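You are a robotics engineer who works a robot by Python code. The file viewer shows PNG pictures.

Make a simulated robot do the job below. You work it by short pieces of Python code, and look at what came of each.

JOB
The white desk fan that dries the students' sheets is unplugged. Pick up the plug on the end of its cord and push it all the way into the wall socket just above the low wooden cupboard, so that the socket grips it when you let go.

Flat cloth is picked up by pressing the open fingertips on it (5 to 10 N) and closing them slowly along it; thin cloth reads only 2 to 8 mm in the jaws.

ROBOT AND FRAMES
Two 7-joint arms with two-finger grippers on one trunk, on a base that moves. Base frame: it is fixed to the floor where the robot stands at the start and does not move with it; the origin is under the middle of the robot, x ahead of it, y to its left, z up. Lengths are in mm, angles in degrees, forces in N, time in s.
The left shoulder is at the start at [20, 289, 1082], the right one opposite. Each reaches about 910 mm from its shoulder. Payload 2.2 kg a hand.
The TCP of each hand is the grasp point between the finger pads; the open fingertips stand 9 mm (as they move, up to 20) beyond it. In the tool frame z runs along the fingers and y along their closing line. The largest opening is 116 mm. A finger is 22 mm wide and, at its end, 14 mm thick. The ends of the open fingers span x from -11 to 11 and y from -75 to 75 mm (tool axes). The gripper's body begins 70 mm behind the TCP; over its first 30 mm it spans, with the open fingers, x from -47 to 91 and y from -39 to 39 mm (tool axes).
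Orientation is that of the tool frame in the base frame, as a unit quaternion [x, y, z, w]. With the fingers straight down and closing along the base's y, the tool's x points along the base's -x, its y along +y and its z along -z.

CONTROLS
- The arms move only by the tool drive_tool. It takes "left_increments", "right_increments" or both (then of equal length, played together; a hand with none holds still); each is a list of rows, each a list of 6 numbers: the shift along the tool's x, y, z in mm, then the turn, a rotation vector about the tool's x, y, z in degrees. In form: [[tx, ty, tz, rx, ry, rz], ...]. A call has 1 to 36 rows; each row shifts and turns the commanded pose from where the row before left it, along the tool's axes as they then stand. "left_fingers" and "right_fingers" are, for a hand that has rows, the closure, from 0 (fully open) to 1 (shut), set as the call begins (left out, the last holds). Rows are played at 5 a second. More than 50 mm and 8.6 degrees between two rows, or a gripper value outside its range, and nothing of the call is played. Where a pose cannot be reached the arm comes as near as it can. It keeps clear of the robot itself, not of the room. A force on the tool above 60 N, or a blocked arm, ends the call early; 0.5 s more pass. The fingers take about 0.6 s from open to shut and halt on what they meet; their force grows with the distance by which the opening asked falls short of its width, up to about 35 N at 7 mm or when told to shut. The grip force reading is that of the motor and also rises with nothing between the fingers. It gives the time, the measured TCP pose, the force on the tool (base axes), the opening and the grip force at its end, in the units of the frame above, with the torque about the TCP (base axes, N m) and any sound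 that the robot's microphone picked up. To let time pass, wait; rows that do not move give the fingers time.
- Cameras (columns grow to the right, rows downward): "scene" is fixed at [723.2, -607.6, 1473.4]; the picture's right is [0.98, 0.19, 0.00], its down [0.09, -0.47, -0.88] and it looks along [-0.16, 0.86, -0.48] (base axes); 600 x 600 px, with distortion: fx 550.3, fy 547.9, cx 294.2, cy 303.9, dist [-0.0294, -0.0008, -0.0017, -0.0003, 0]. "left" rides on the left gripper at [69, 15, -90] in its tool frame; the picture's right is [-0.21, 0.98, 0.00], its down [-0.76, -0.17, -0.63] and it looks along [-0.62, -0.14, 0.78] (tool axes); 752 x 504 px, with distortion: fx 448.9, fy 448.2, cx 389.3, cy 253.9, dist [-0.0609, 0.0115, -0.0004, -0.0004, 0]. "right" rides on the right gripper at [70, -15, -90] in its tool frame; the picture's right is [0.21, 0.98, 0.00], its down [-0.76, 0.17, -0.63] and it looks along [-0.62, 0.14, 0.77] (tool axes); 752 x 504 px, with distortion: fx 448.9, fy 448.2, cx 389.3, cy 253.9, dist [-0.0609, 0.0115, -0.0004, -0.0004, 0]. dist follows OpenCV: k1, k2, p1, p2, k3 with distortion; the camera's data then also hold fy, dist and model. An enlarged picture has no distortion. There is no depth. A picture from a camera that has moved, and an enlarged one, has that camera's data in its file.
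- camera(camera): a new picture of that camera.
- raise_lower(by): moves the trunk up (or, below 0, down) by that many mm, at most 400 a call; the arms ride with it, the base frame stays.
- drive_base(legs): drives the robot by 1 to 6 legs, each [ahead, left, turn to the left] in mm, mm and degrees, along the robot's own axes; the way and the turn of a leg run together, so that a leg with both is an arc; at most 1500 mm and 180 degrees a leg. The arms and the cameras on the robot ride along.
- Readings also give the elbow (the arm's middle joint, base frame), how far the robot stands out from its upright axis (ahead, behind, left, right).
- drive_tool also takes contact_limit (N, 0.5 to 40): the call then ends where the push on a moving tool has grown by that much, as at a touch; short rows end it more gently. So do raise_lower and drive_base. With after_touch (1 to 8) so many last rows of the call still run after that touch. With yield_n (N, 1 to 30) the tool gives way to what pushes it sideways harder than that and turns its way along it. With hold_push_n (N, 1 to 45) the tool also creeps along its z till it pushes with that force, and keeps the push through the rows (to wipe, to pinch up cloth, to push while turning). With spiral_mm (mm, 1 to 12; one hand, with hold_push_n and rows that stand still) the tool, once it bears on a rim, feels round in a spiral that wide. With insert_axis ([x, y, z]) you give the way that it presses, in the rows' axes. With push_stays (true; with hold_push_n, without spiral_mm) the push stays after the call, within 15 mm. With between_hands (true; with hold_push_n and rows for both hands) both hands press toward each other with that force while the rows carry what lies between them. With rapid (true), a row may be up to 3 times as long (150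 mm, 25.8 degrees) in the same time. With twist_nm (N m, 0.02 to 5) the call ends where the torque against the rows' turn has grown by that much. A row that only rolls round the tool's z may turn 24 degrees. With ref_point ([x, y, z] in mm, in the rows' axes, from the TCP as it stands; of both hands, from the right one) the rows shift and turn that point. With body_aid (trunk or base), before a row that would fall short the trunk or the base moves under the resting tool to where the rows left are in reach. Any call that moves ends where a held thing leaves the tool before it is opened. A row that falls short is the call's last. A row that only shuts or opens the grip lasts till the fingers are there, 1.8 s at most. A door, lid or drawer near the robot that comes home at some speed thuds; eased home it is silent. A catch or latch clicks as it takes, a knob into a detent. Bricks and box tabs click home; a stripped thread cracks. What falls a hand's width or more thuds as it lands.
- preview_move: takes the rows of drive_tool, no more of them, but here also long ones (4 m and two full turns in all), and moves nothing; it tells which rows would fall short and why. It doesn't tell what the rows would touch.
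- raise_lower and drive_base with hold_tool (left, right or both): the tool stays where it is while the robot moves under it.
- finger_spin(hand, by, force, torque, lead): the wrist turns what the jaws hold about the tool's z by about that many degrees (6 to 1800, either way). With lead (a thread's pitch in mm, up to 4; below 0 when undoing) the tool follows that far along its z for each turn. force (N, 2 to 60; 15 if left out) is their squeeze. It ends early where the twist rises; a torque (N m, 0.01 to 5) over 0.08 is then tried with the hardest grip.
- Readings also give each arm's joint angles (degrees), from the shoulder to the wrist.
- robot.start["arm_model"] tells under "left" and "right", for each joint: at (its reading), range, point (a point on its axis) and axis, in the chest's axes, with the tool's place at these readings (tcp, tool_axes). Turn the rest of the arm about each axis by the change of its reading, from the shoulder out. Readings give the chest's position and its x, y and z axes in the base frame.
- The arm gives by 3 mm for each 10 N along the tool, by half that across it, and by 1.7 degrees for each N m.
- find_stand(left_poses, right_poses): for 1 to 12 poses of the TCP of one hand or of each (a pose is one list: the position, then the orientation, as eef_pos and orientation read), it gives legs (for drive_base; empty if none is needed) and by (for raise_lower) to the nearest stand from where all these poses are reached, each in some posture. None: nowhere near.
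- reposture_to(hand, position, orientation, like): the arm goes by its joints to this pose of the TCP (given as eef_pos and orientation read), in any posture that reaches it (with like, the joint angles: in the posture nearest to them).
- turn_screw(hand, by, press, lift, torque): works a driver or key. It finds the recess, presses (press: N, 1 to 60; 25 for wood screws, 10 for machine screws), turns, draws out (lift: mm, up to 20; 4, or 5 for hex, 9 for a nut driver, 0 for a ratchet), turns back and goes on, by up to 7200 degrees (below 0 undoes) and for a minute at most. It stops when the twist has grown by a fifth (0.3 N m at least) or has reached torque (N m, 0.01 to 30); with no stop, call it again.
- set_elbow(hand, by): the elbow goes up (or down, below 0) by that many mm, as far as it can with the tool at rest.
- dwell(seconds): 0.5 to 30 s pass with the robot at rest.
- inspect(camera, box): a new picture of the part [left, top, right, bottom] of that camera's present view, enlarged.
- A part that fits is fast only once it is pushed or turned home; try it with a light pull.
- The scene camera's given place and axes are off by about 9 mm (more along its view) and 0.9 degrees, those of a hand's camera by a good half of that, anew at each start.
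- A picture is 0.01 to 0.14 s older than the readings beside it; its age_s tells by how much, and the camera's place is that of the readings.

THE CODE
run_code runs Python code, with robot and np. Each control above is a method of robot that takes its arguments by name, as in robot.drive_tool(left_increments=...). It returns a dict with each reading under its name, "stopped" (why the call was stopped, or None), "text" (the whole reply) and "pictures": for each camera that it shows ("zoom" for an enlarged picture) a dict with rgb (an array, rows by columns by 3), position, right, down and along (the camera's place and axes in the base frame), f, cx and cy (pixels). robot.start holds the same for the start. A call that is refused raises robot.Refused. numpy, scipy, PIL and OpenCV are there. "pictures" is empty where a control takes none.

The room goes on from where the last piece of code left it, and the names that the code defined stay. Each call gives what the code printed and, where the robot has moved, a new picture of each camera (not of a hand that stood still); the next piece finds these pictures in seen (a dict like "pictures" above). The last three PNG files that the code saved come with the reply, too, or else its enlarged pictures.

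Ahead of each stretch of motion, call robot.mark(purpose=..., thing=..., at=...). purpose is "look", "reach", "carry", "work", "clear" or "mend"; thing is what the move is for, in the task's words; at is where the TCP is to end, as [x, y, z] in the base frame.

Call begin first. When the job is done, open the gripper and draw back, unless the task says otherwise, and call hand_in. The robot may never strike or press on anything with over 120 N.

Request:
begin()

```text
The code runs in /workdir/runs/start0.
clock: 0.0
left_eef_pos: [482.4, 256.6, 1192.7]
left_orientation: [0.0, 1.0, 0.0, -0.001]
left_wrist_force: [-1.0, -0.2, -0.4]
left_moment: [-0.03, -0.01, 0.0]
left_width: 114.3
left_gripper_force: 0.0
left_joint angles: [158.5, 19.8, 31.5, 84.4, -27.5, -86.3, 27.2]
left_elbow: [172.8, 392.8, 1398.0]
right_eef_pos: [374.8, -142.6, 1186.4]
right_orientation: [0.0, 1.0, 0.0, -0.001]
right_wrist_force: [0.2, 0.7, 0.4]
right_moment: [-0.03, 0.01, -0.01]
right_width: 114.3
right_gripper_force: 0.0
right_joint angles: [170.0, 12.9, 37.6, 101.3, -16.6, -78.8, 39.8]
right_elbow: [105.2, -350.1, 1428.3]
trunk travel left (down, up): [-225.0, 265.0]
robot x, y, heading: [1.6, 0.1, 0.2]
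stands out: [535.0, 275.0, 477.0, 423.0]
chest position: [3.3, 0.7, 1080.5]
chest axes: [[1.0, 0.0, -0.0031], [0.0, 1.0, -0.0006], [0.0031, 0.0006, 1.0]]
at 0 s; pictures: scene, right, left
```

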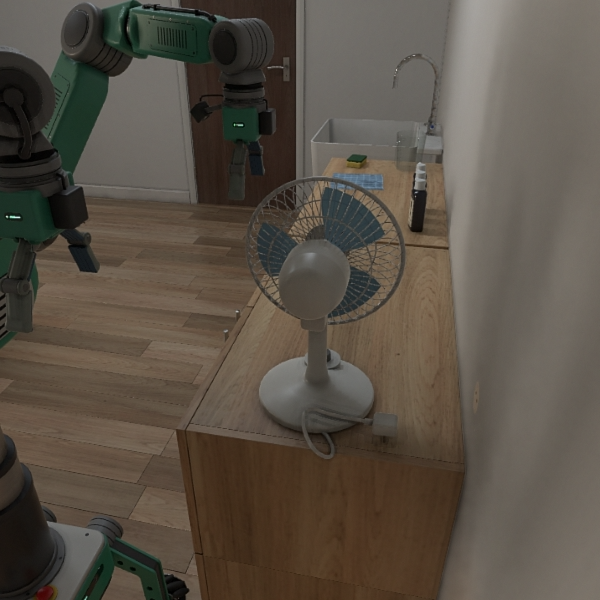

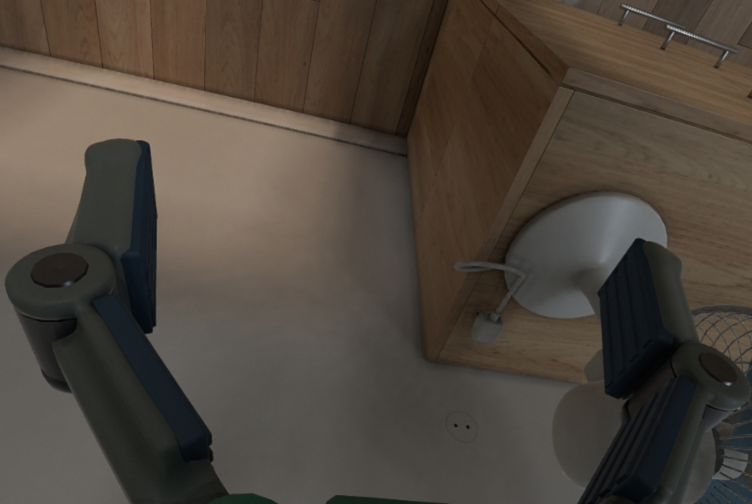

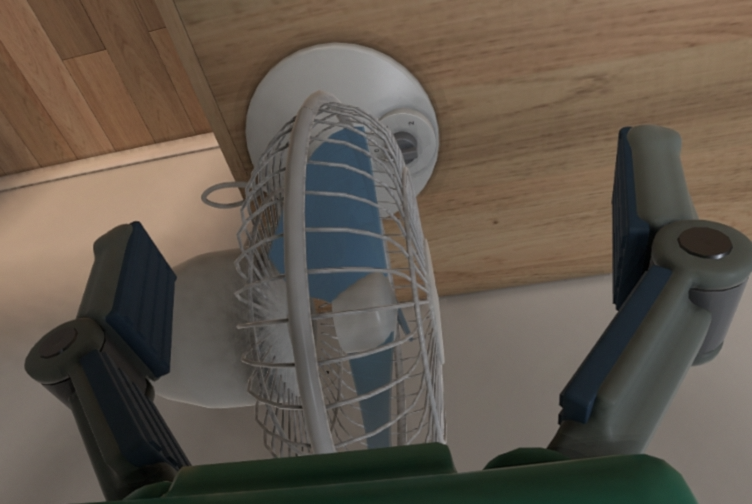

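```python
import json
from PIL import Image
for k,v in robot.start.items():
    if k not in ('pictures','text'): print(k, v)
for k,p in robot.start['pictures'].items():
    print(k,{a:b for a,b in p.items() if a!='rgb'})
z1=robot.inspect(camera='scene',box=[290,370,420,480])
z2=robot.inspect(camera='right',box=[440,240,560,360])
z3=robot.inspect(camera='right',box=[420,385,504,469])
for z in (z1,z2,z3): print({a:b for a,b in z['pictures']['zoom'].items() if a!='rgb'}, z['pictures']['zoom']['rgb'].shape)
```

```text
stopped None
clock 0.0
left_eef_pos [482.4, 256.6, 1192.7]
left_orientation [0.0, 1.0, 0.0, -0.001]
left_wrist_force [-1.0, -0.2, -0.4]
left_moment [-0.03, -0.01, 0.0]
left_width 114.3
left_gripper_force 0.0
left_joint angles [158.5, 19.8, 31.5, 84.4, -27.5, -86.3, 27.2]
left_elbow [172.8, 392.8, 1398.0]
right_eef_pos [374.8, -142.6, 1186.4]
right_orientation [0.0, 1.0, 0.0, -0.001]
right_wrist_force [0.2, 0.7, 0.4]
right_moment [-0.03, 0.01, -0.01]
right_width 114.3
right_gripper_force 0.0
right_joint angles [170.0, 12.9, 37.6, 101.3, -16.6, -78.8, 39.8]
right_elbow [105.2, -350.1, 1428.3]
trunk travel left (down, up) [-225.0, 265.0]
robot x, y, heading [1.6, 0.1, 0.2]
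stands out [535.0, 275.0, 477.0, 423.0]
chest position [3.3, 0.7, 1080.5]
chest axes [[1.0, 0.0, -0.0031], [0.0, 1.0, -0.0006], [0.0031, 0.0006, 1.0]]
arm_model {'left': {'at': [158.45, 19.77, 31.46, 84.35, -27.5, -86.32, 27.17], 'range': [[-66.0, 170.0], [-23.0, 147.0], [-147.0, 147.0], [2.0, 144.0], [-164.0, 164.0], [-115.0, 115.0], [-172.0, 172.0]], 'point': [[16.7, 215.0, 1.2], [16.7, 287.9, 1.3], [54.1, 324.8, 97.0], [168.3, 395.5, 315.7], [271.9, 358.6, 337.0], [474.8, 254.5, 323.4], [475.1, 254.5, 268.4]], 'axis': [[0.0, -1.0, -0.0006], [-0.9312, -0.0002, 0.3644], [-0.3429, -0.3377, -0.8766], [0.3809, 0.803, -0.4584], [-0.8883, 0.4554, 0.0597], [-0.4564, -0.8898, -0.0029], [-0.0053, -0.0005, 1.0]], 'slides': [False, False, False, False, False, False, False], 'tcp': [475.9, 254.6, 115.8], 'tool_axes': [[-1.0, -0.0003, -0.0053], [-0.0003, 1.0, 0.0005], [0.0053, 0.0005, -1.0]]}, 'right': {'at': [169.97, 12.86, 37.62, 101.35, -16.64, -78.78, 39.76], 'range': [[-66.0, 170.0], [-23.0, 147.0], [-147.0, 147.0], [2.0, 144.0], [-164.0, 164.0], [-115.0, 115.0], [-172.0, 172.0]], 'point': [[16.7, -216.3, 1.0], [16.7, -289.2, 0.9], [34.9, -313.6, 105.8], [102.5, -351.8, 350.5], [193.7, -287.6, 359.5], [366.3, -144.2, 316.0], [366.5, -144.2, 261.0]], 'axis': [[0.0, -1.0, -0.0006], [0.9853, 0.0001, -0.171], [0.1668, -0.2231, 0.9604], [-0.5713, 0.772, 0.2785], [0.7551, 0.6274, -0.1902], [0.6395, -0.7688, 0.0028], [0.0052, 0.0007, -1.0]], 'slides': [False, False, False, False, False, False, False], 'tcp': [367.3, -144.1, 108.4], 'tool_axes': [[-1.0, 0.0, -0.0052], [0.0, 1.0, 0.0007], [0.0052, 0.0007, -1.0]]}}
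scene {'position': array([ 723.2, -607.6, 1473.4]), 'right': array([0.9825, 0.1862, 0.    ]), 'down': array([ 0.0899, -0.4743, -0.8758]), 'along': array([-0.163 ,  0.8605, -0.4827]), 'f': 550.3, 'cx': 294.2, 'cy': 303.9, 'fy': 547.9, 'dist': array([-0.0294, -0.0008, -0.0017, -0.0003,  0.    ]), 'model': 'radial', 'age_s': 0.076}
right {'position': array([ 304. , -157.1, 1276.1]), 'right': array([-2.136e-01,  9.769e-01,  6.000e-04]), 'down': array([0.758 , 0.1653, 0.6309]), 'along': array([ 0.6163,  0.1352, -0.7758]), 'f': 448.9, 'cx': 389.3, 'cy': 253.9, 'fy': 448.2, 'dist': array([-0.0609,  0.0115, -0.0004, -0.0004,  0.    ]), 'model': 'radial', 'age_s': 0.047}
left {'position': array([ 412.8,  270. , 1282.5]), 'right': array([ 0.214 ,  0.9769, -0.0016]), 'down': array([ 0.7579, -0.165 ,  0.6311]), 'along': array([ 0.6162, -0.1363, -0.7757]), 'f': 448.9, 'cx': 389.3, 'cy': 253.9, 'fy': 448.2, 'dist': array([-0.0609,  0.0115, -0.0004, -0.0004,  0.    ]), 'model': 'radial', 'age_s': 0.029}
{'position': array([ 723.2, -607.6, 1473.4]), 'right': array([0.9825, 0.1862, 0.    ]), 'down': array([ 0.0899, -0.4743, -0.8758]), 'along': array([-0.163 ,  0.8605, -0.4827]), 'f': 2524.9, 'cx': 19.1, 'cy': -261.0, 'age_s': 0.076} (600, 600, 3)
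{'position': array([ 304. , -157.1, 1276.1]), 'right': array([-2.136e-01,  9.769e-01,  6.000e-04]), 'down': array([0.758 , 0.1653, 0.6309]), 'along': array([ 0.6163,  0.1352, -0.7758]), 'f': 1857.1, 'cx': -86.7, 'cy': 57.9, 'age_s': 0.047} (503, 752, 3)
{'position': array([ 304. , -157.1, 1276.1]), 'right': array([-2.136e-01,  9.769e-01,  6.000e-04]), 'down': array([0.758 , 0.1653, 0.6309]), 'along': array([ 0.6163,  0.1352, -0.7758]), 'f': 2585.3, 'cx': -49.7, 'cy': -760.9, 'age_s': 0.047} (503, 752, 3)
at 0 s; pictures: 002_zoom.png, 003_zoom.png, 004_zoom.png
```

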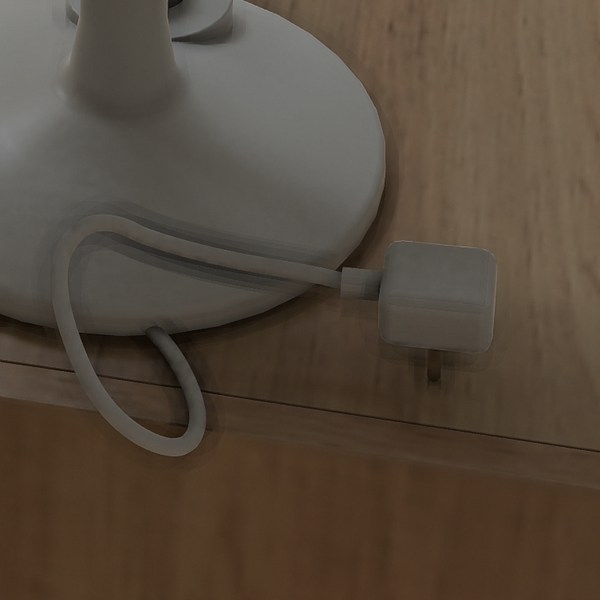

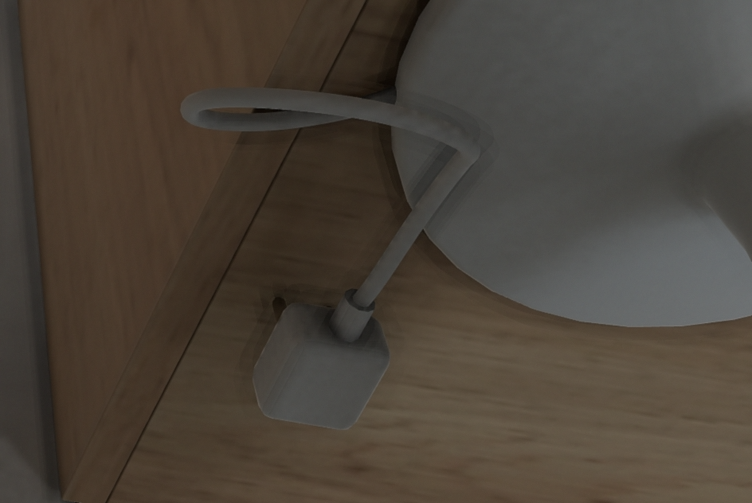

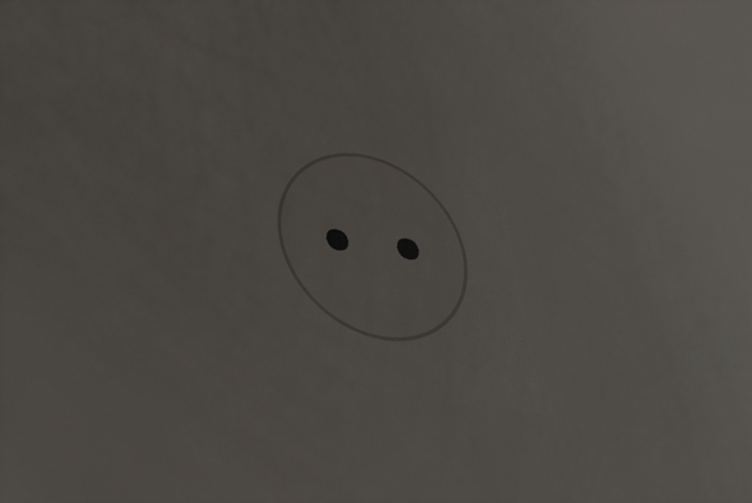

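```python
import cv2
Z={}
def zoom(cam,box,name,gain=None):
    z=robot.inspect(camera=cam,box=box)['pictures']['zoom']
    Z[name]=z
    a=z['rgb'].astype(float)
    g=gain or 235/np.percentile(a,99.5)
    Image.fromarray(np.clip(a*g,0,255).astype(np.uint8)).save(name+'.png')
    print(name,{a:b for a,b in z.items() if a in('f','cx','cy')},z['rgb'].shape)
    return z
zoom('scene',[355,400,415,460],'s_plug')
zoom('right',[460,300,520,350],'r_plug')
zoom('scene',[440,360,510,430],'s_sock')
```

```text
s_plug {'f': 5422.3, 'cx': -598.4, 'cy': -953.5} (600, 600, 3)
r_plug {'f': 4444.8, 'cx': -627.5, 'cy': -458.2} (503, 752, 3)
s_sock {'f': 4635.9, 'cx': -1231.9, 'cy': -476.7} (600, 600, 3)
at 0 s; pictures: s_plug.png, r_plug.png, s_sock.png
```

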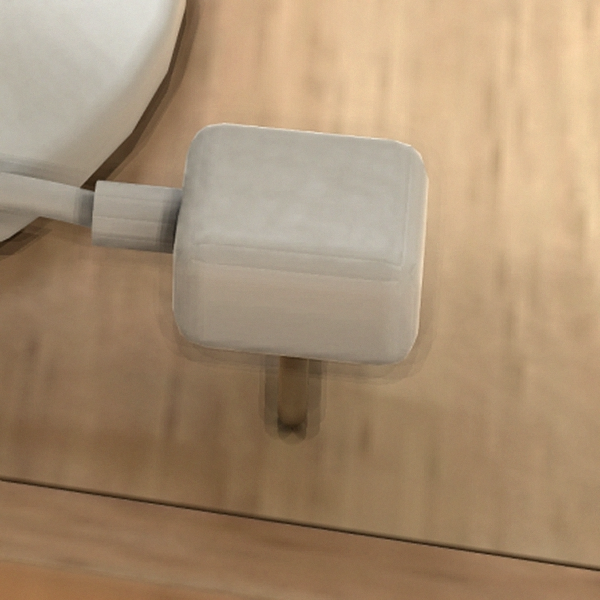

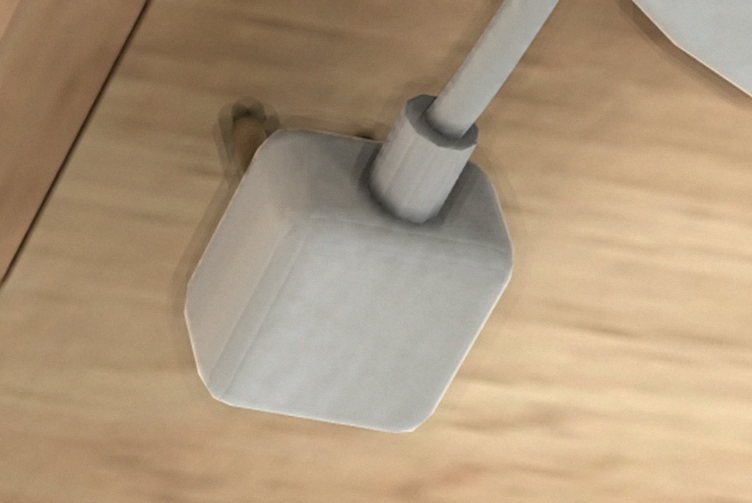

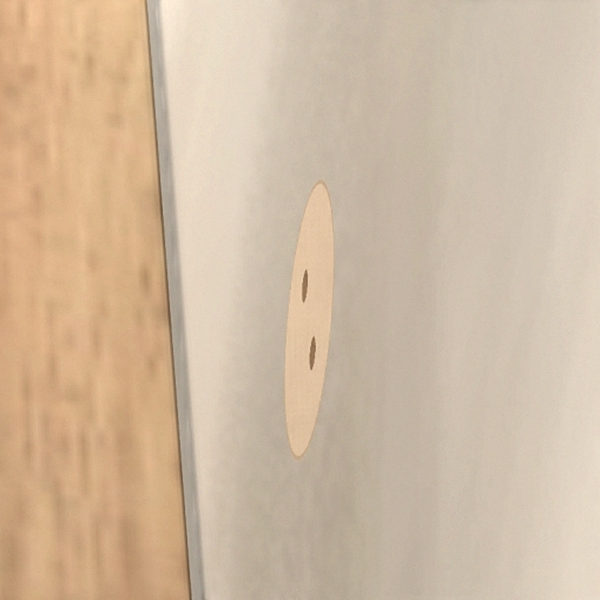

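```python
from scipy.spatial.transform import Rotation as R
def ray(p,uv):
    u,v=uv
    if 'dist' in p and p.get('dist') is not None:
        K=np.array([[p['f'],0,p['cx']],[0,p.get('fy',p['f']),p['cy']],[0,0,1]])
        x,y=cv2.undistortPoints(np.array([[[u,v]]],float),K,np.array(p['dist'],float))[0,0]
    else:
        x=(u-p['cx'])/p['f'];y=(v-p['cy'])/p['f']
    d=x*np.array(p['right'])+y*np.array(p['down'])+np.array(p['along'])
    return np.array(p['position'],float),d/np.linalg.norm(d)
def tri(*obs):
    A=np.zeros((3,3));b=np.zeros(3);rs=[ray(p,uv) for p,uv in obs]
    for o,d in rs:
        M=np.eye(3)-np.outer(d,d);A+=M;b+=M@o
    X=np.linalg.solve(A,b)
    return X.round(1),[round(float(np.linalg.norm(np.cross(X-o,d))),1) for o,d in rs]
def onplane(p,uv,ax,val):
    o,d=ray(p,uv);return (o+d*(val-o[ax])/d[ax]).round(1)
def proj(p,X):
    X=np.atleast_2d(np.array(X,float))-np.array(p['position'])
    c=np.stack([X@np.array(p['right']),X@np.array(p['down']),X@np.array(p['along'])],1)
    if 'dist' in p:
        K=np.array([[p['f'],0,p['cx']],[0,p.get('fy',p['f']),p['cy']],[0,0,1]])
        return cv2.projectPoints(c,np.zeros(3),np.zeros(3),K,np.array(p['dist'],float))[0][:,0]
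    return np.stack([c[:,0]/c[:,2]*p['f']+p['cx'],c[:,1]/c[:,2]*p['f']+p['cy']],1)
P0=robot.start['pictures'];S0,R0,L0=P0['scene'],P0['right'],P0['left']
Z['s1']=z1['pictures']['zoom'];Z['r1']=z2['pictures']['zoom'];Z['r_sock']=z3['pictures']['zoom']
print('pin tip',tri((Z['s_plug'],(292,428)),(Z['r_plug'],(247,118))))
print('relief end',tri((Z['s_plug'],(93,213)),(Z['r_plug'],(442,122))))
print('top center',tri((Z['s_plug'],(303,192)),(Z['r_plug'],(360,335))))
print('hole near',tri((Z['s_sock'],(312,353)),(Z['r_sock'],(337,239.5))))
print('hole far',tri((Z['s_sock'],(305,286)),(Z['r_sock'],(408,248.5))))
print('cup corner back',tri((S0,(465,472)),(R0,(427,360))))
print('cup corner front',tri((S0,(177,430)),(R0,(570,68))))
print('cup corner front2',tri((S0,(187,431)),(R0,(562,86))))
print('cord root',tri((Z['s1'],(153,330)),(Z['r1'],(392,98))))
print('cord loop',tri((Z['s1'],(175,448)),(Z['r1'],(190,110))))
print('cord bend',tri((Z['s1'],(90,225)),(Z['r1'],(470,145))))
print('knob',tri((S0,(325,355)),(L0,(405,145))))
print('motor back',tri((S0,(305,288)),(L0,(152,335)),(R0,(555,440))))
print('cage top',tri((S0,(328,178)),(L0,(296,270))))
for uv in [(259,392),(375,395),(317,432)]:
    print(onplane(S0,uv,2,730))
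for uv in [(246,245),(405,255),(328,178),(326,324)]:
    print(onplane(S0,uv,1,240))
```

```text
pin tip (array([738.4,  72.2, 838.4]), [9.6, 9.6])
relief end (array([703.3,  82.3, 869.6]), [9.7, 9.7])
top center (array([736.6,  81.6, 879.4]), [10.2, 10.2])
hole near (array([867.4,  69. , 944.6]), [10.1, 10.1])
hole far (array([868. ,  87.8, 944.6]), [10.4, 10.4])
cup corner back (array([863.4,  32.3, 836.2]), [9.8, 9.8])
cup corner front (array([395.1,  43.7, 839.3]), [6.0, 6.0])
cup corner front2 (array([412.8,  43.7, 839.9]), [6.2, 6.2])
cord root (array([638.1,  72.1, 846.5]), [9.3, 9.3])
cord loop (array([653.4,  11.8, 850.4]), [9.8, 9.8])
cord bend (array([615.3,  76.2, 889.5]), [7.3, 7.3])
knob (array([611.4, 246.9, 883.7]), [10.0, 10.0])
motor back (array([ 607.6,   63.1, 1100.5]), [21.0, 13.6, 16.5])
cage top (array([ 563.2,  230.1, 1194.1]), [65.0, 65.0])
[471.2 312.7 730. ]
[719.1 348.8 730. ]
[614.  210.3 730. ]
[ 478.2  240.  1105.5]
[ 747.6  240.  1108.8]
[ 616.7  240.  1230.3]
[621.  240.  962.3]
at 0 s; pictures: none, as the robot has not moved
```

```python
zoom('scene',[0,400,200,600],'s_base')
zoom('scene',[230,165,420,355],'s_fan')
zoom('scene',[150,0,350,210],'s_lgrip')
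for uv in [(178,590),(187,598),(165,578)]: print('wheel',onplane(S0,uv,2,80))
for uv in [(259,392),(375,395),(317,432)]:
    print('fan base',onplane(S0,uv,2,850))
for uv in [(605,192),(667,235),(506,275),(560,318)]:
    print('fan base r',onplane(R0,uv,2,850))
for uv in [(246,130),(340,42),(439,140)]:
    print('fan base l',onplane(L0,uv,2,850))
for uv in [(625,5),(670,26),(730,47)]: print('handle',onplane(R0,uv,0,365))
print(proj(S0,[[482.4,256.6,1184],[482.4,256.6-64,1184],[482.4,256.6+64,1184],[374.8,-142.6-64,1177],[374.8,-142.6+64,1177]]))
```

```text
s_base {'f': 1594.1, 'cx': 871.1, 'cy': -280.4} (600, 600, 3)
s_fan {'f': 1726.5, 'cx': 202.8, 'cy': 438.4} (600, 600, 3)
s_lgrip {'f': 1547.1, 'cx': 425.2, 'cy': 865.0} (600, 600, 3)
wheel [244.1 232.2  80. ]
wheel [276.1 214.8  80. ]
wheel [195.7 259.3  80. ]
fan base [511.9 164.1 850. ]
fan base [719.8 194.4 850. ]
fan base [631.6  78.3 850. ]
fan base r [504.2 133.3 850. ]
fan base r [542.1 239.5 850. ]
fan base r [644.7  70.4 850. ]
fan base r [704.9 175.7 850. ]
fan base l [565.4  85.8 850. ]
fan base l [504.8 203.4 850. ]
fan base l [618.9 276.7 850. ]
handle [365.  380.4 205.5]
handle [365.  380.5 403.2]
handle [365.  471.1 460.3]
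[[249.08295163 198.16358174]
 [238.66103126 210.61145899]
 [258.330725   187.12335281]
 [ 25.83443133 341.67385023]
 [ 90.14032849 284.90634731]]
at 0 s; pictures: s_base.png, s_fan.png, s_lgrip.png
```

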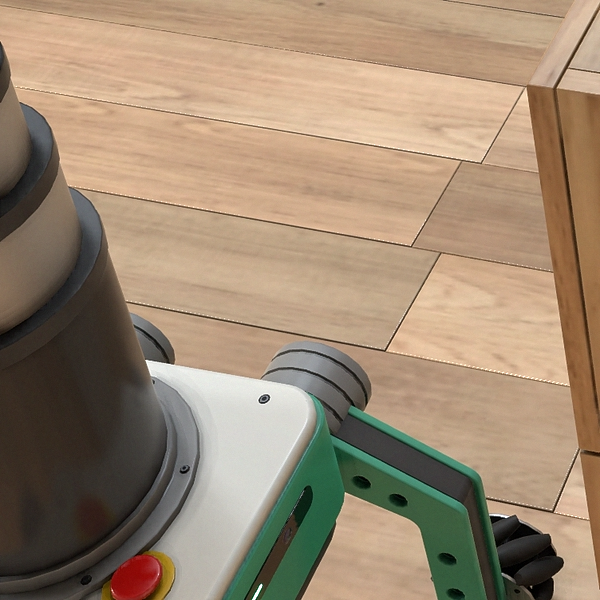

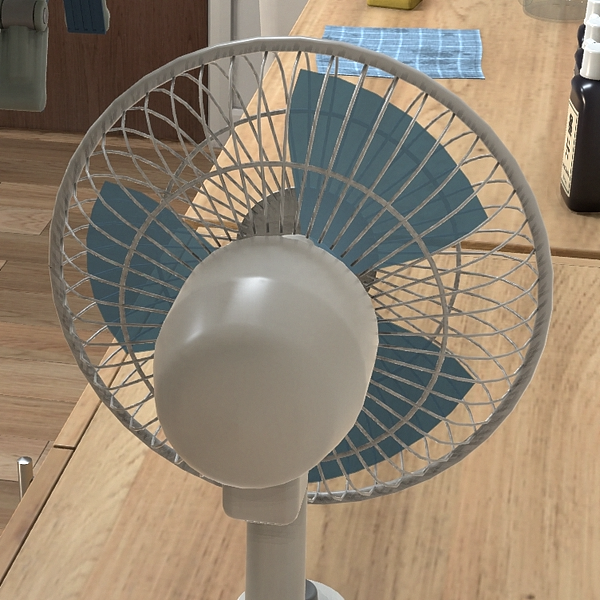

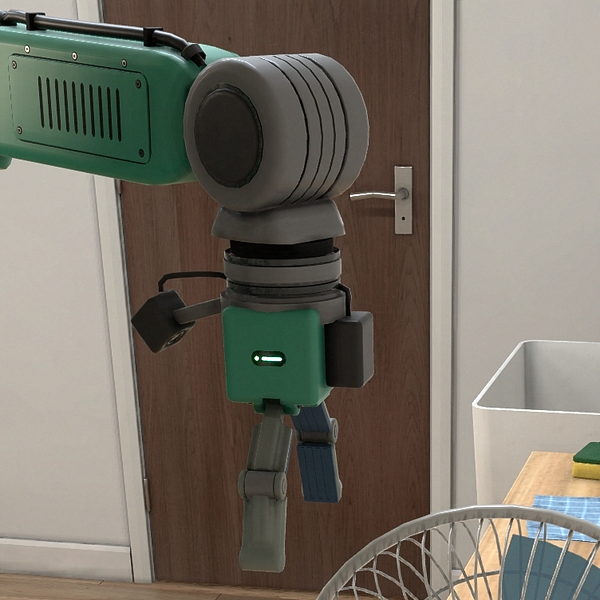

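```python
from scipy.optimize import least_squares
zoom('scene',[0,220,130,350],'s_rgrip')
print(proj(Z['s_lgrip'],[[482.4,256.6-66,1183.7],[482.4,256.6+66,1183.7]]))
print(proj(Z['s_rgrip'],[[374.8,-142.6-66,1177.4],[374.8,-142.6+66,1177.4]]))
zoom('left',[130,20,480,480],'l_fan')
zoom('right',[490,170,752,504],'r_fan')
```

```text
s_rgrip {'f': 2497.6, 'cx': 1346.6, 'cy': 385.3} (600, 600, 3)
[[268.04735738 603.2343882 ]
 [325.09086657 534.70396591]]
[[113.87432894 563.16489321]
 [420.62008139 294.24417445]]
l_fan {'f': 474.0, 'cx': 439.1, 'cy': 255.8} (503, 752, 3)
r_fan {'f': 641.8, 'cx': 157.2, 'cy': 124.7} (503, 752, 3)
at 0 s; pictures: s_rgrip.png, l_fan.png, r_fan.png
```

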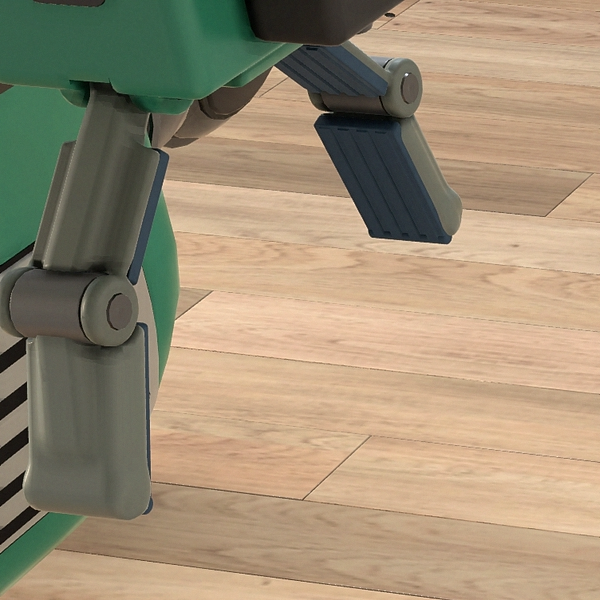

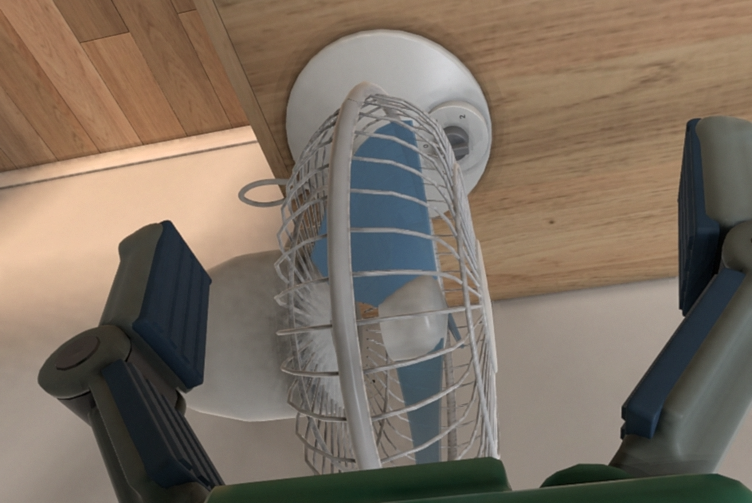

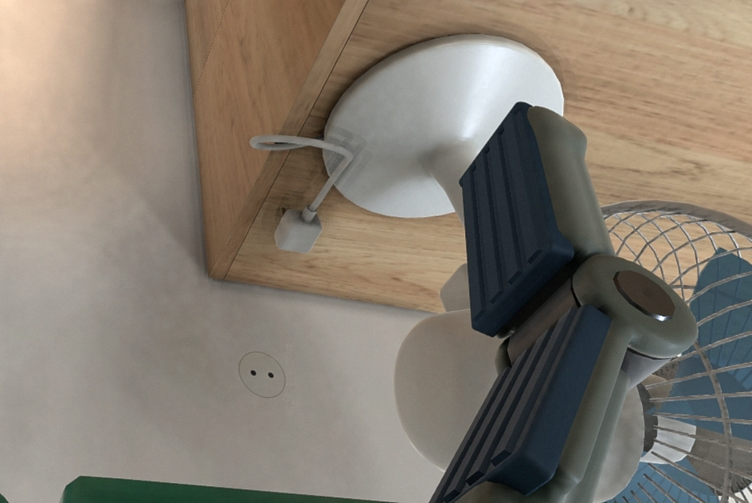

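```python
def adj(p,d):
    q=dict(p);Rm=R.from_rotvec(np.radians(d[3:6])).as_matrix()
    q['position']=np.array(p['position'])+d[:3]
    for k in('right','down','along'): q[k]=Rm@np.array(p[k])
    return q
obs={'pin':[('S',Z['s_plug'],(292,428)),('R',Z['r_plug'],(247,118))],
'relief':[('S',Z['s_plug'],(93,213)),('R',Z['r_plug'],(442,122))],
'top':[('S',Z['s_plug'],(303,192)),('R',Z['r_plug'],(360,335))],
'h1':[('S',Z['s_sock'],(312,353)),('R',Z['r_sock'],(337,239.5))],
'h2':[('S',Z['s_sock'],(305,286)),('R',Z['r_sock'],(408,248.5))],
'cb':[('S',S0,(465,472)),('R',R0,(427,360))],
'cf':[('S',S0,(177,430)),('R',R0,(570,68))],
'root':[('S',Z['s1'],(153,330)),('R',Z['r1'],(392,98))],
'loop':[('S',Z['s1'],(175,448)),('R',Z['r1'],(190,110)),('L',L0,(205,197))],
'knob':[('S',S0,(325,355)),('L',L0,(405,145))]}
known=[('S',Z['s_rgrip'],(369,237),(363.8,-85.4,1177.4)),('S',Z['s_rgrip'],(449,243),(385.8,-85.4,1177.4)),('S',Z['s_rgrip'],(148,513),(385.8,-199.8,1177.4)),
('S',Z['s_lgrip'],(304,500),(471.4,313.8,1183.7)),('S',Z['s_lgrip'],(338,502),(493.4,313.8,1183.7)),('S',Z['s_lgrip'],(263,572),(482.4,186,1183.7))]
names=list(obs)
def res(x):
    D={'S':x[:6],'R':x[6:12],'L':x[12:18]};r=[]
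    for i,n in enumerate(names):
        X=x[18+3*i:21+3*i]
        for c,p,uv in obs[n]:
            r+=list((proj(adj(p,D[c]),X)[0]-uv)/p['f']*500/(1.0 if n not in('loop','knob','cb','cf') else 2.5))
    for c,p,uv,X in known: r+=list((proj(adj(p,D[c]),X)[0]-uv)/p['f']*500/1.5)
    r+=list(x[:3]/6)+list(x[3:6]/.6)+list(x[6:9]/3)+list(x[9:12]/.35)+list(x[12:15]/3)+list(x[15:18]/.35)
    return np.array(r)
x0=np.r_[np.zeros(18),np.concatenate([tri(*[(p,uv) for c,p,uv in obs[n]])[0] for n in names])]
s=least_squares(res,x0);x=s.x
np.set_printoptions(precision=2,suppress=True,linewidth=150)
print(x[:18].reshape(3,6),s.cost)
for i,n in enumerate(names): print(n,x[18+3*i:21+3*i])
DS,DR,DL=x[:6],x[6:12],x[12:18]
Sa,Ra,La=adj(S0,DS),adj(R0,DR),adj(L0,DL)
zt=x[18+2]
for uv in [(259,392),(375,395),(317,432)]: print('fan base',onplane(Sa,uv,2,zt+12))
for uv in [(605,192),(667,235),(506,275),(560,318)]: print('fan base r',onplane(Ra,uv,2,zt+12))
for uv in [(246,130),(340,42),(439,140)]: print('fan base l',onplane(La,uv,2,zt+12))
sf=adj(Z['s_fan'],DS)
print('motor back L',onplane(La,(152,335),0,608),'R',onplane(Ra,(553,430),0,608))
for y in (110,130,150):
  print(y,[onplane(sf,uv,1,y) for uv in [(153,370),(370,370),(258,488)]])
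print('neck',[onplane(sf,uv,1,150) for uv in [(224,512),(298,525)]])
print('cage',[onplane(sf,uv,1,225) for uv in [(50,250),(553,285),(300,38),(310,504)]])
```

```text
[[-0.74  6.83 -9.72 -1.02  0.32 -0.03]
 [-0.44 -0.06  0.16  0.02  0.01  0.04]
 [ 3.9   1.44  1.06  0.07 -0.47  0.36]] 24.72161771935325
pin [738.07  68.77 827.67]
relief [703.18  79.29 858.73]
top [736.15  78.04 868.94]
h1 [865.07  64.34 936.01]
h2 [865.65  83.03 935.85]
cb [861.77  27.62 827.26]
cf [394.08  46.77 820.48]
root [638.49  69.89 834.25]
loop [647.93   5.03 843.05]
knob [618.14 245.2  865.44]
fan base [512.1 145.6 839.7]
fan base [716.1 173.1 839.7]
fan base [629.4  62.2 839.7]
fan base r [508.4 140.7 839.7]
fan base r [547.2 249.5 839.7]
fan base r [652.5  76.3 839.7]
fan base r [714.  184.3 839.7]
fan base l [578.5  83.5 839.7]
fan base l [515.3 204.2 839.7]
fan base l [632.7 280.2 839.7]
motor back L [ 608.    69.2 1091.2] R [ 608.    47.6 1086.6]
110 [array([ 560.8,  110. , 1084.1]), array([ 663.7,  110. , 1093.1]), array([ 611.7,  110. , 1023.7])]
130 [array([ 556.2,  130. , 1073.4]), array([ 662.1,  130. , 1082.7]), array([ 608.6,  130. , 1011.3])]
150 [array([ 551.7,  150. , 1062.7]), array([ 660.4,  150. , 1072.3]), array([605.5, 150. , 998.9])]
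neck [array([587.7, 150. , 982.3]), array([626.7, 150. , 978.6])]
cage [array([ 479.5,  225. , 1090.5]), array([ 745.9,  225. , 1090.4]), array([ 612.8,  225. , 1212.9]), array([623.7, 225. , 945. ])]
at 0 s; pictures: none, as the robot has not moved
```

```python
AM=robot.start['arm_model']['right']
q0=np.array(AM['at']);PT=np.array(AM['point']);AX=np.array(AM['axis']);AX/=np.linalg.norm(AX,axis=1)[:,None];RNG=np.array(AM['range'])
T0=np.array(AM['tcp']);R0m=np.array(AM['tool_axes']).T
u_,_,v_=np.linalg.svd(R0m);R0m=u_@v_
def rodr(a,t):
    K=np.array([[0,-a[2],a[1]],[a[2],0,-a[0]],[-a[1],a[0],0]]);return np.eye(3)+np.sin(t)*K+(1-np.cos(t))*K@K
def fk(q,stand=(0,0,0,0)):
    Rc=rodr([0,0,1],np.radians(stand[2]));Rm=Rc.copy();t=np.array([stand[0],stand[1],1080.5+stand[3]])+Rc@np.array([5.,1,0])
    pts=[];axs=[]
    for i in range(7):
        pts.append(Rm@PT[i]+t);axs.append(Rm@AX[i])
        Ri=rodr(AX[i],np.radians(q[i]-q0[i]))
        t=t+Rm@(PT[i]-Ri@PT[i]);Rm=Rm@Ri
    return Rm@T0+t,Rm@R0m,np.array(pts),np.array(axs)
def ik(p,Rt,q,stand,it=60):
    q=np.array(q,float)
    for _ in range(it):
        t,Rm,pts,axs=fk(q,stand)
        e=np.r_[(p-t)/300,R.from_matrix(Rt@Rm.T).as_rotvec()]
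        if np.linalg.norm(e)<1e-4:break
        J=np.vstack([np.cross(axs,t-pts).T/300,axs.T])
        dq=J.T@np.linalg.solve(J@J.T+1e-3*np.eye(6),e)
        dq*=min(1,.3/np.abs(dq).max())
        q=np.clip(q+np.degrees(dq),RNG[:,0]+1,RNG[:,1]-1)
    return q,np.linalg.norm(e)
def segd(a,b,c,d):
    s=np.linspace(0,1,25)[:,None];A=a+(b-a)*s
    v=d-c;t=np.clip((A-c)@v/(v@v),0,1)[:,None]
    return np.linalg.norm(A-(c+t*v),axis=1).min()
OB=[('motor',np.array([611,100,1082.]),np.array([611,190,1082.]),53),('col',np.array([611,172,850.]),np.array([611,172,1040.]),28)]
def clear(q,stand):
    t,Rm,pts,axs=fk(q,stand);W=pts[5];E=pts[3]
    parts=[('fore',E,W,45),('wrist',W-axs[5]*25,W+axs[5]*25,48),('hand',W,t-Rm[:,2]*85,42),('cam',t+Rm@[30,-10,-100],t+Rm@[68,-15,-95],25)]
    out={}
    for n,a,b,r in parts:
        c=min(segd(a,b,c,d)-r-r2 for _,c,d,r2 in OB)
        out[n]=round(min(c,865-max(a[0],b[0])-r))
    return out
RD=np.diag([-1.,1,-1])
def Ry(a):return rodr([0,1,0],np.radians(a))
def Rz(a):return rodr([0,0,1],np.radians(a))
def Rx(a):return rodr([1,0,0],np.radians(a))
def follow(q,stand,poses,n=8):
    out=[]
    for p,Rt in poses:
        t,Rm,_,_=fk(q,stand);rv=R.from_matrix(Rt@Rm.T).as_rotvec()
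        for k in range(1,n+1):
            q,e=ik(t+(np.array(p)-t)*k/n,R.from_rotvec(rv*k/n).as_matrix()@Rm,q,stand,15)
        out.append((q.copy(),e))
    return out
for stand in [(50,0,30,0),(120,-120,35,0),(200,-220,45,0),(300,-330,55,0)]:
  for flip in (0,1):
    F=Rz(180) if flip else np.eye(3)
    lean=7
    poses=[((700,-20,1000),Rz(stand[2]*(1-flip)+flip*110)@RD),((737,78,860),Ry(lean)@RD@F),((790,0,900),Rz(15)@Ry(lean-45)@RD@F),((810,20,936),Rz(15)@Ry(lean-90)@RD@F),((845,74,936),Ry(lean-90)@RD@F)]
    o=follow(q0,stand,poses)
    print(stand,flip)
    for i in (1,2,4):
        q,e=o[i];print('  ',q.round(),round(e,3),fk(q,stand)[2][3].round(),clear(q,stand))
print(robot.preview_move(right_increments=[[-150,0,100,0,0,0]])['text'])
```

```text
(50, 0, 30, 0) 0
   [116.  12.  21.  61. -23. -65.  42.] 0.0 [ 535. -124. 1211.] {'fore': 22, 'wrist': 35, 'hand': 59, 'cam': 65}
   [134.  -3. -11. 100. -45.   3.  59.] 0.0 [ 448.  -85. 1315.] {'fore': 44, 'wrist': 33, 'hand': 50, 'cam': 127}
   [118. -22. -16.  89.  51.  46.  -5.] 0.001 [ 421.   30. 1215.] {'fore': -28, 'wrist': 3, 'hand': 32, 'cam': 97}
(50, 0, 30, 0) 1
   [ 105.   24.   53.   61.  -56.  -76. -124.] 0.0 [ 566. -181. 1156.] {'fore': 36, 'wrist': 31, 'hand': 59, 'cam': 24}
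   [ 126.   39.   34.  100. -111.  -44.  -94.] 0.0 [ 540. -296. 1233.] {'fore': 47, 'wrist': 44, 'hand': 50, 'cam': 59}
   [ 117.    9.   19.   89. -146.  -69.  -34.] 0.0 [ 526. -112. 1220.] {'fore': -6, 'wrist': 7, 'hand': 32, 'cam': 81}
(120, -120, 35, 0) 0
   [118.   4.  21.  65. -18. -61.  53.] 0.0 [ 586. -162. 1225.] {'fore': 38, 'wrist': 31, 'hand': 59, 'cam': 65}
   [137. -19.  -9. 105. -37.   1.  70.] 0.0 [ 451. -103. 1313.] {'fore': 46, 'wrist': 37, 'hand': 50, 'cam': 127}
   [120. -22.  -1.  88.  65.  57. -22.] 0.0 [ 476.  -56. 1227.] {'fore': -18, 'wrist': 4, 'hand': 32, 'cam': 98}
(120, -120, 35, 0) 1
   [ 106.   19.   55.   65.  -56.  -73. -110.] 0.0 [ 638. -221. 1161.] {'fore': 50, 'wrist': 28, 'hand': 59, 'cam': 24}
   [ 127.   26.   34.  105. -109.  -49.  -76.] 0.0 [ 617. -300. 1264.] {'fore': 47, 'wrist': 41, 'hand': 50, 'cam': 59}
   [ 111.    8.   35.   87. -142.  -84.  -45.] 0.0 [ 608. -173. 1189.] {'fore': 11, 'wrist': 7, 'hand': 32, 'cam': 81}
(200, -220, 45, 0) 0
   [122.   2.  19.  74. -14. -55.  64.] 0.0 [ 647. -179. 1251.] {'fore': 49, 'wrist': 29, 'hand': 59, 'cam': 65}
   [141. -22.  -7. 111. -32.  -2.  81.] 0.136 [ 493. -147. 1325.] {'fore': 73, 'wrist': 62, 'hand': 64, 'cam': 112}
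   [122. -22.   6.  89.  76.  67. -28.] 0.0 [ 536.  -97. 1233.] {'fore': -11, 'wrist': 5, 'hand': 32, 'cam': 98}
(200, -220, 45, 0) 1
   [109.  20.  54.  74. -56. -69. -94.] 0.0 [ 728. -239. 1178.] {'fore': 56, 'wrist': 28, 'hand': 59, 'cam': 24}
   [ 131.   19.   32.  111. -105.  -54.  -60.] 0.0 [ 690. -281. 1291.] {'fore': 47, 'wrist': 34, 'hand': 50, 'cam': 59}
   [ 116.   -3.   27.   89. -122.  -87.  -36.] 0.0 [ 634. -146. 1217.] {'fore': 4, 'wrist': 7, 'hand': 32, 'cam': 81}
(300, -330, 55, 0) 0
   [123.  -4.  18.  74.  -8. -52.  74.] 0.0 [ 701. -195. 1255.] {'fore': 55, 'wrist': 28, 'hand': 59, 'cam': 65}
   [143. -22.   6. 109. -55. -21. 114.] 0.087 [ 564. -213. 1333.] {'fore': 58, 'wrist': 52, 'hand': 61, 'cam': 117}
   [119. -21.  14.  81. -95. -81. 144.] 0.0 [ 612. -144. 1217.] {'fore': 3, 'wrist': 7, 'hand': 32, 'cam': 98}
(300, -330, 55, 0) 1
   [109.  15.  54.  74. -54. -66. -80.] 0.0 [ 804. -236. 1182.] {'fore': 16, 'wrist': 29, 'hand': 59, 'cam': 24}
   [132.   7.  33. 109. -93. -57. -50.] 0.0 [ 738. -258. 1304.] {'fore': 47, 'wrist': 31, 'hand': 50, 'cam': 59}
   [ 117.  -17.   19.   81. -100.  -85.  -36.] 0.0 [ 636. -149. 1215.] {'fore': 5, 'wrist': 7, 'hand': 32, 'cam': 81}
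every row is in reach
at 0 s; pictures: scene
```

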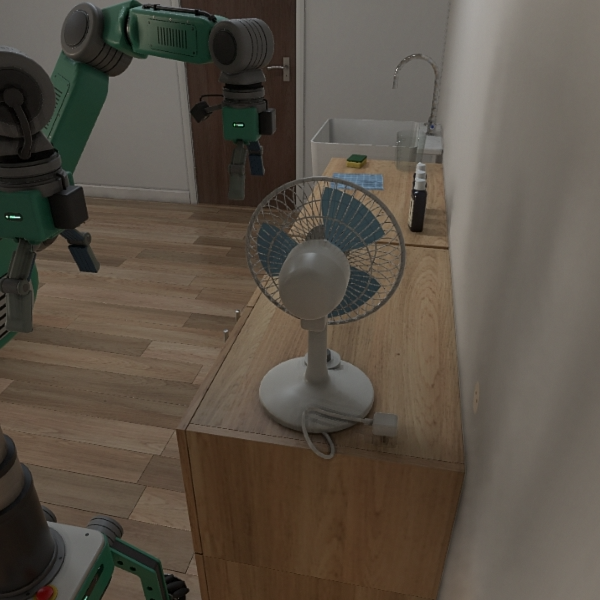

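```python
def ik_el(p,Rt,q,stand,ez,it=150):
    q=np.array(q,float)
    for _ in range(it):
        t,Rm,pts,axs=fk(q,stand)
        e=np.r_[(p-t)/300,R.from_matrix(Rt@Rm.T).as_rotvec(),(ez-pts[3][2])/300]
        if np.linalg.norm(e)<1e-4:break
        Je=np.cross(axs,pts[3]-pts)[:,2]/300;Je[3:]=0
        J=np.vstack([np.cross(axs,t-pts).T/300,axs.T,Je])
        dq=J.T@np.linalg.solve(J@J.T+1e-3*np.eye(7),e)
        dq*=min(1,.15/np.abs(dq).max())
        q=np.clip(q+np.degrees(dq),RNG[:,0]+1,RNG[:,1]-1)
    return q,np.linalg.norm(e)
F=Rz(180);lean=5
for stand in [(150,-200,40,0),(110,-150,35,0)]:
  print(stand)
  for ez in (1150,1080,1020):
    q=np.array([100,30,70,70,-70,-70,-100.])
    for nm,p,Rt in [('pre',(735,-70,1020),RD@F),('grasp',(737,78,860),Ry(lean)@RD@F),('mid',(790,10,900),Rz(15)@Ry(lean-45)@RD@F),('preins',(815,74,936),Ry(lean-90)@RD@F),('ins',(850,74,936),Ry(lean-90)@RD@F)]:
        q,e=ik_el(np.array(p),Rt,q,stand,ez)
        print('  ',ez,nm,q.round(),round(e,3),fk(q,stand)[2][3].round(),clear(q,stand))
def leg_for(dx,dy,th):
    t=np.radians(th);M=np.array([[np.sin(t),-(1-np.cos(t))],[1-np.cos(t),np.sin(t)]])/t
    return np.linalg.solve(M,[dx,dy])
print(leg_for(150,-200,40))
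for mode in('arc','line'):
  for s in np.linspace(0.001,1,6):
    t=np.radians(40*s)
    if mode=='arc': c=np.array([[np.sin(t),-(1-np.cos(t))],[1-np.cos(t),np.sin(t)]])/np.radians(40)@leg_for(150,-200,40)
    else: c=np.array([150,-200])*s
    Rm=Rz(40*s)[:2,:2]
    print(mode,c.round(),'Lfingers',(c+Rm@[493,182]).round(),(c+Rm@[493,332]).round(),'R',(c+Rm@[386,-68]).round(),'corner',(Rm.T@(np.array([394,28])-c)).round())
```

```text
(150, -200, 40, 0)
   1150 pre [ 103.   43.   94.   92.  -80. -102.  -89.] 0.0 [ 711. -397. 1150.] {'fore': 85, 'wrist': 57, 'hand': 88, 'cam': 37}
   1150 grasp [ 103.   16.   59.   63.  -60.  -74. -102.] 0.0 [ 668. -237. 1150.] {'fore': 47, 'wrist': 21, 'hand': 52, 'cam': 27}
   1150 mid [ 105.   34.   67.  101. -122.  -76.  -80.] 0.0 [ 706. -346. 1150.] {'fore': 38, 'wrist': 33, 'hand': 41, 'cam': 63}
   1150 preins [ 104.    8.   47.   85. -145.  -98.  -51.] 0.0 [ 644. -198. 1150.] {'fore': 21, 'wrist': 6, 'hand': 28, 'cam': 57}
   1150 ins [ 104.    8.   44.   80. -145.  -92.  -52.] 0.0 [ 646. -201. 1150.] {'fore': 26, 'wrist': 13, 'hand': 33, 'cam': 79}
   1080 pre [  87.   39.  118.   92.  -92. -114.  -88.] 0.048 [ 716. -373. 1080.] {'fore': 85, 'wrist': 57, 'hand': 88, 'cam': 37}
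   1080 grasp [ 90.  20.  87.  63. -84. -88. -97.] 0.0 [ 682. -251. 1080.] {'fore': 48, 'wrist': 21, 'hand': 52, 'cam': 27}
   1080 mid [  90.   37.   86.  101. -131.  -87.  -88.] 0.0 [ 714. -357. 1080.] {'fore': 38, 'wrist': 35, 'hand': 41, 'cam': 63}
   1080 preins [  92.   16.   67.   85. -163. -104.  -65.] 0.029 [ 673. -232. 1080.] {'fore': 25, 'wrist': 5, 'hand': 28, 'cam': 60}
   1080 ins [  92.   17.   66.   80. -163.  -99.  -66.] 0.037 [ 675. -237. 1080.] {'fore': 30, 'wrist': 11, 'hand': 33, 'cam': 77}
   1020 pre [  75.   30.  140.   92. -106. -114.  -90.] 0.375 [ 703. -329. 1020.] {'fore': 85, 'wrist': 57, 'hand': 88, 'cam': 37}
   1020 grasp [  78.   18.  111.   63. -103. -100.  -98.] 0.0 [ 674. -246. 1020.] {'fore': 48, 'wrist': 21, 'hand': 52, 'cam': 27}
   1020 mid [  77.   36.  103.  101. -139.  -95.  -96.] 0.0 [ 708. -356. 1020.] {'fore': 38, 'wrist': 35, 'hand': 41, 'cam': 63}
   1020 preins [  80.   19.   83.   86. -163. -107.  -78.] 0.353 [ 676. -251. 1020.] {'fore': 28, 'wrist': 4, 'hand': 31, 'cam': 80}
   1020 ins [  80.   20.   84.   82. -163. -102.  -79.] 0.365 [ 679. -256. 1020.] {'fore': 29, 'wrist': 9, 'hand': 32, 'cam': 75}
(110, -150, 35, 0)
   1150 pre [ 103.   41.   93.   86.  -81. -103.  -99.] 0.0 [ 652. -388. 1150.] {'fore': 85, 'wrist': 57, 'hand': 88, 'cam': 37}
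   1150 grasp [ 104.   13.   56.   57.  -56.  -75. -112.] 0.0 [ 616. -218. 1150.] {'fore': 42, 'wrist': 21, 'hand': 52, 'cam': 27}
   1150 mid [ 105.   35.   66.   98. -122.  -70.  -88.] 0.0 [ 651. -349. 1150.] {'fore': 38, 'wrist': 35, 'hand': 41, 'cam': 63}
   1150 preins [ 104.   10.   46.   84. -150.  -92.  -52.] 0.0 [ 607. -201. 1150.] {'fore': 21, 'wrist': 7, 'hand': 28, 'cam': 57}
   1150 ins [ 104.    9.   43.   78. -148.  -85.  -52.] 0.0 [ 606. -198. 1150.] {'fore': 24, 'wrist': 13, 'hand': 33, 'cam': 79}
   1080 pre [  87.   38.  119.   86.  -95. -114.  -99.] 0.054 [ 658. -363. 1080.] {'fore': 85, 'wrist': 57, 'hand': 87, 'cam': 36}
   1080 grasp [  90.   18.   87.   57.  -84.  -89. -106.] 0.0 [ 631. -236. 1080.] {'fore': 45, 'wrist': 21, 'hand': 52, 'cam': 27}
   1080 mid [  90.   38.   86.   98. -130.  -81.  -96.] 0.0 [ 658. -361. 1080.] {'fore': 38, 'wrist': 35, 'hand': 41, 'cam': 63}
   1080 preins [  92.   18.   67.   84. -163.  -98.  -67.] 0.088 [ 632. -238. 1080.] {'fore': 25, 'wrist': 5, 'hand': 28, 'cam': 65}
   1080 ins [  92.   18.   66.   78. -163.  -92.  -67.] 0.086 [ 633. -239. 1080.] {'fore': 30, 'wrist': 11, 'hand': 33, 'cam': 75}
   1020 pre [  75.   28.  143.   85. -112. -114. -103.] 0.391 [ 648. -315. 1020.] {'fore': 85, 'wrist': 58, 'hand': 80, 'cam': 30}
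   1020 grasp [  78.   16.  113.   57. -106. -101. -107.] 0.0 [ 623. -229. 1020.] {'fore': 45, 'wrist': 21, 'hand': 52, 'cam': 27}
   1020 mid [  77.   37.  104.   98. -139.  -89. -103.] 0.0 [ 653. -360. 1020.] {'fore': 38, 'wrist': 32, 'hand': 41, 'cam': 63}
   1020 preins [  80.   21.   84.   86. -163. -100.  -79.] 0.387 [ 634. -257. 1020.] {'fore': 27, 'wrist': 3, 'hand': 30, 'cam': 82}
   1020 ins [  80.   21.   85.   80. -163.  -95.  -79.] 0.394 [ 634. -258. 1020.] {'fore': 28, 'wrist': 8, 'hand': 31, 'cam': 76}
[  74.04 -244.17]
arc [ 0. -0.] Lfingers [493. 182.] [493. 332.] R [386. -68.] corner [394.  28.]
arc [ 18. -48.] Lfingers [481. 201.] [460. 350.] R [410. -61.] corner [383.  23.]
arc [ 43. -92.] Lfingers [466. 219.] [425. 363.] R [433. -51.] corner [371.  19.]
arc [  73. -133.] Lfingers [450. 234.] [389. 371.] R [454. -38.] corner [358.  17.]
arc [ 109. -169.] Lfingers [431. 246.] [351. 374.] R [473. -22.] corner [346.  16.]
arc [ 150. -200.] Lfingers [411. 256.] [314. 371.] R [489.  -4.] corner [333.  18.]
line [ 0. -0.] Lfingers [493. 182.] [493. 332.] R [386. -68.] corner [394.  28.]
line [ 30. -40.] Lfingers [493. 209.] [472. 357.] R [422. -54.] corner [370.  17.]
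line [ 60. -80.] Lfingers [484. 231.] [442. 375.] R [450. -39.] corner [351.  12.]
line [  90. -120.] Lfingers [466. 247.] [405. 384.] R [470. -25.] corner [338.  12.]
line [ 120. -160.] Lfingers [442. 256.] [362. 383.] R [483. -13.] corner [332.  14.]
line [ 150. -200.] Lfingers [411. 256.] [314. 371.] R [489.  -4.] corner [333.  18.]
at 0 s; pictures: none, as the robot has not moved
```

```python
def show(r):
    print(r['stopped'])
    for k in ('clock','right_eef_pos','right_orientation','right_wrist_force','right_moment','right_width','right_gripper_force','right_joint angles','right_elbow','left_eef_pos','robot x, y, heading','chest position'):
        if k in r: print(' ',k,r[k])
robot.mark(purpose='reach',thing='plug',at=[737,78,860])
r=robot.drive_base(legs=[[74,-244,40]])
print(r['text'])
```

```text
clock: 2.8
left_eef_pos: [358.8, 299.8, 1191.6]
left_orientation: [-0.34, 0.941, 0.0, -0.001]
left_wrist_force: [0.2, 0.1, 0.1]
left_moment: [0.03, 0.02, -0.01]
left_width: 114.3
left_gripper_force: 0.1
left_joint angles: [158.4, 19.7, 31.5, 84.3, -27.4, -86.4, 27.2]
left_elbow: [33.7, 211.5, 1395.1]
right_eef_pos: [530.5, -76.3, 1185.9]
right_orientation: [-0.34, 0.941, 0.0, -0.001]
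right_wrist_force: [-0.3, 0.8, 0.2]
right_moment: [-0.02, 0.02, 0.02]
right_width: 114.3
right_gripper_force: 0.1
right_joint angles: [170.0, 12.9, 37.6, 101.4, -16.6, -78.8, 39.7]
right_elbow: [457.7, -403.1, 1432.2]
trunk travel left (down, up): [-225.0, 265.0]
robot x, y, heading: [150.4, -201.7, 39.7]
stands out: [535.0, 311.0, 476.0, 423.0]
chest position: [152.6, -202.7, 1080.9]
chest axes: [[0.7697, 0.6384, -0.003], [-0.6384, 0.7697, -0.0004], [0.002, 0.0022, 1.0]]
at 3 s; pictures: scene, right, left
```

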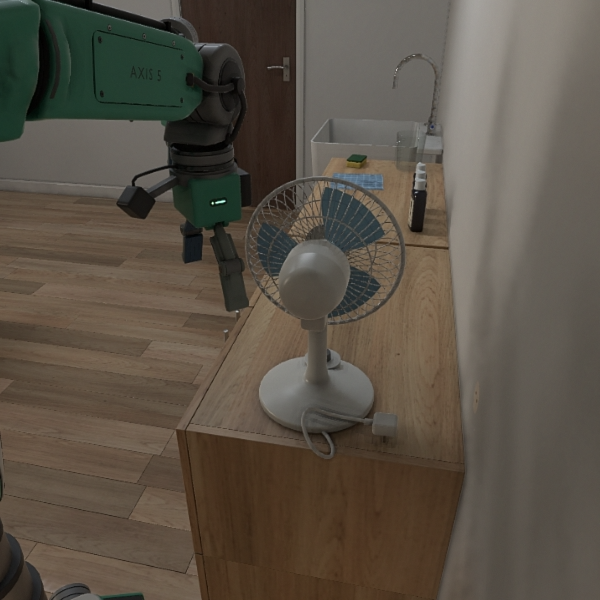

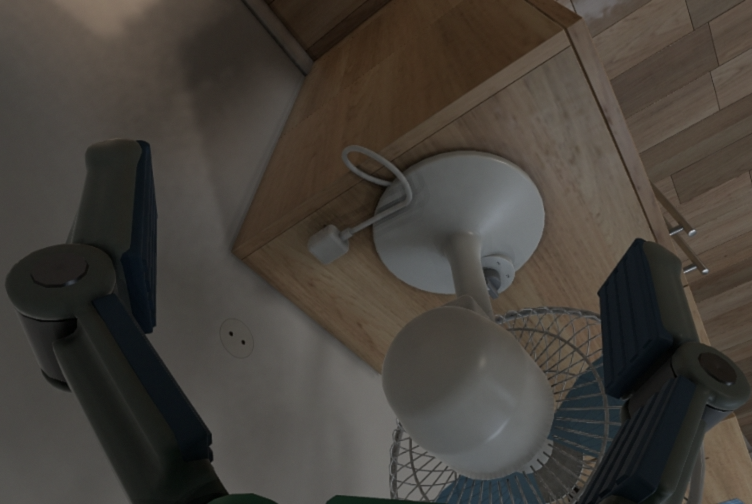

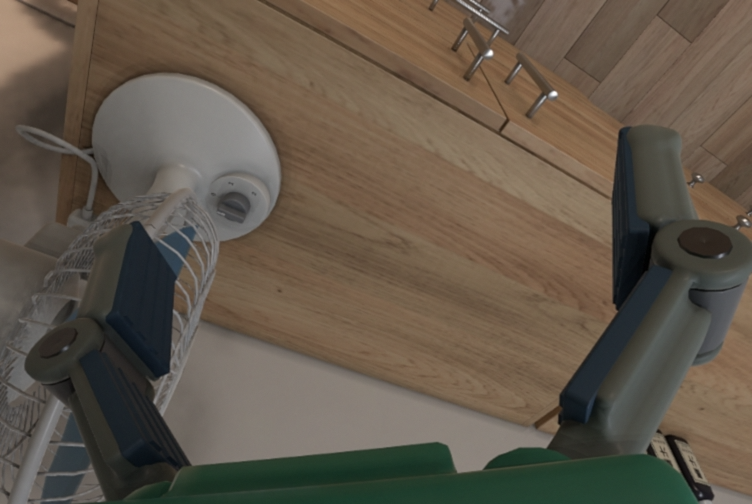

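```python
r1=r;R1=seen['right'];S1=seen['scene']
zoom('right',[295,215,365,275],'r1_plug')
zoom('right',[200,305,274,370],'r1_sock')
zoom('right',[220,130,440,290],'r1_mid')
print(proj(Z['r1_sock'],[[865,64.3,936],[865.6,83,935.9]]))
print(proj(Z['r1_plug'],[[738,68.8,827.7],[703.2,79.3,858.7],[736.2,78,869]]))
```

```text
r1_plug {'f': 3749.5, 'cx': 872.3, 'cy': 326.0} (503, 752, 3)
r1_sock {'f': 3396.9, 'cx': 1540.5, 'cy': -389.6} (503, 752, 3)
r1_mid {'f': 1393.8, 'cx': 562.8, 'cy': 390.1} (503, 752, 3)
[[338.72 185.39]
 [433.35 251.28]]
[[344.8   50.13]
 [559.37 101.76]
 [367.12 258.96]]
at 3 s; pictures: r1_plug.png, r1_sock.png, r1_mid.png
```

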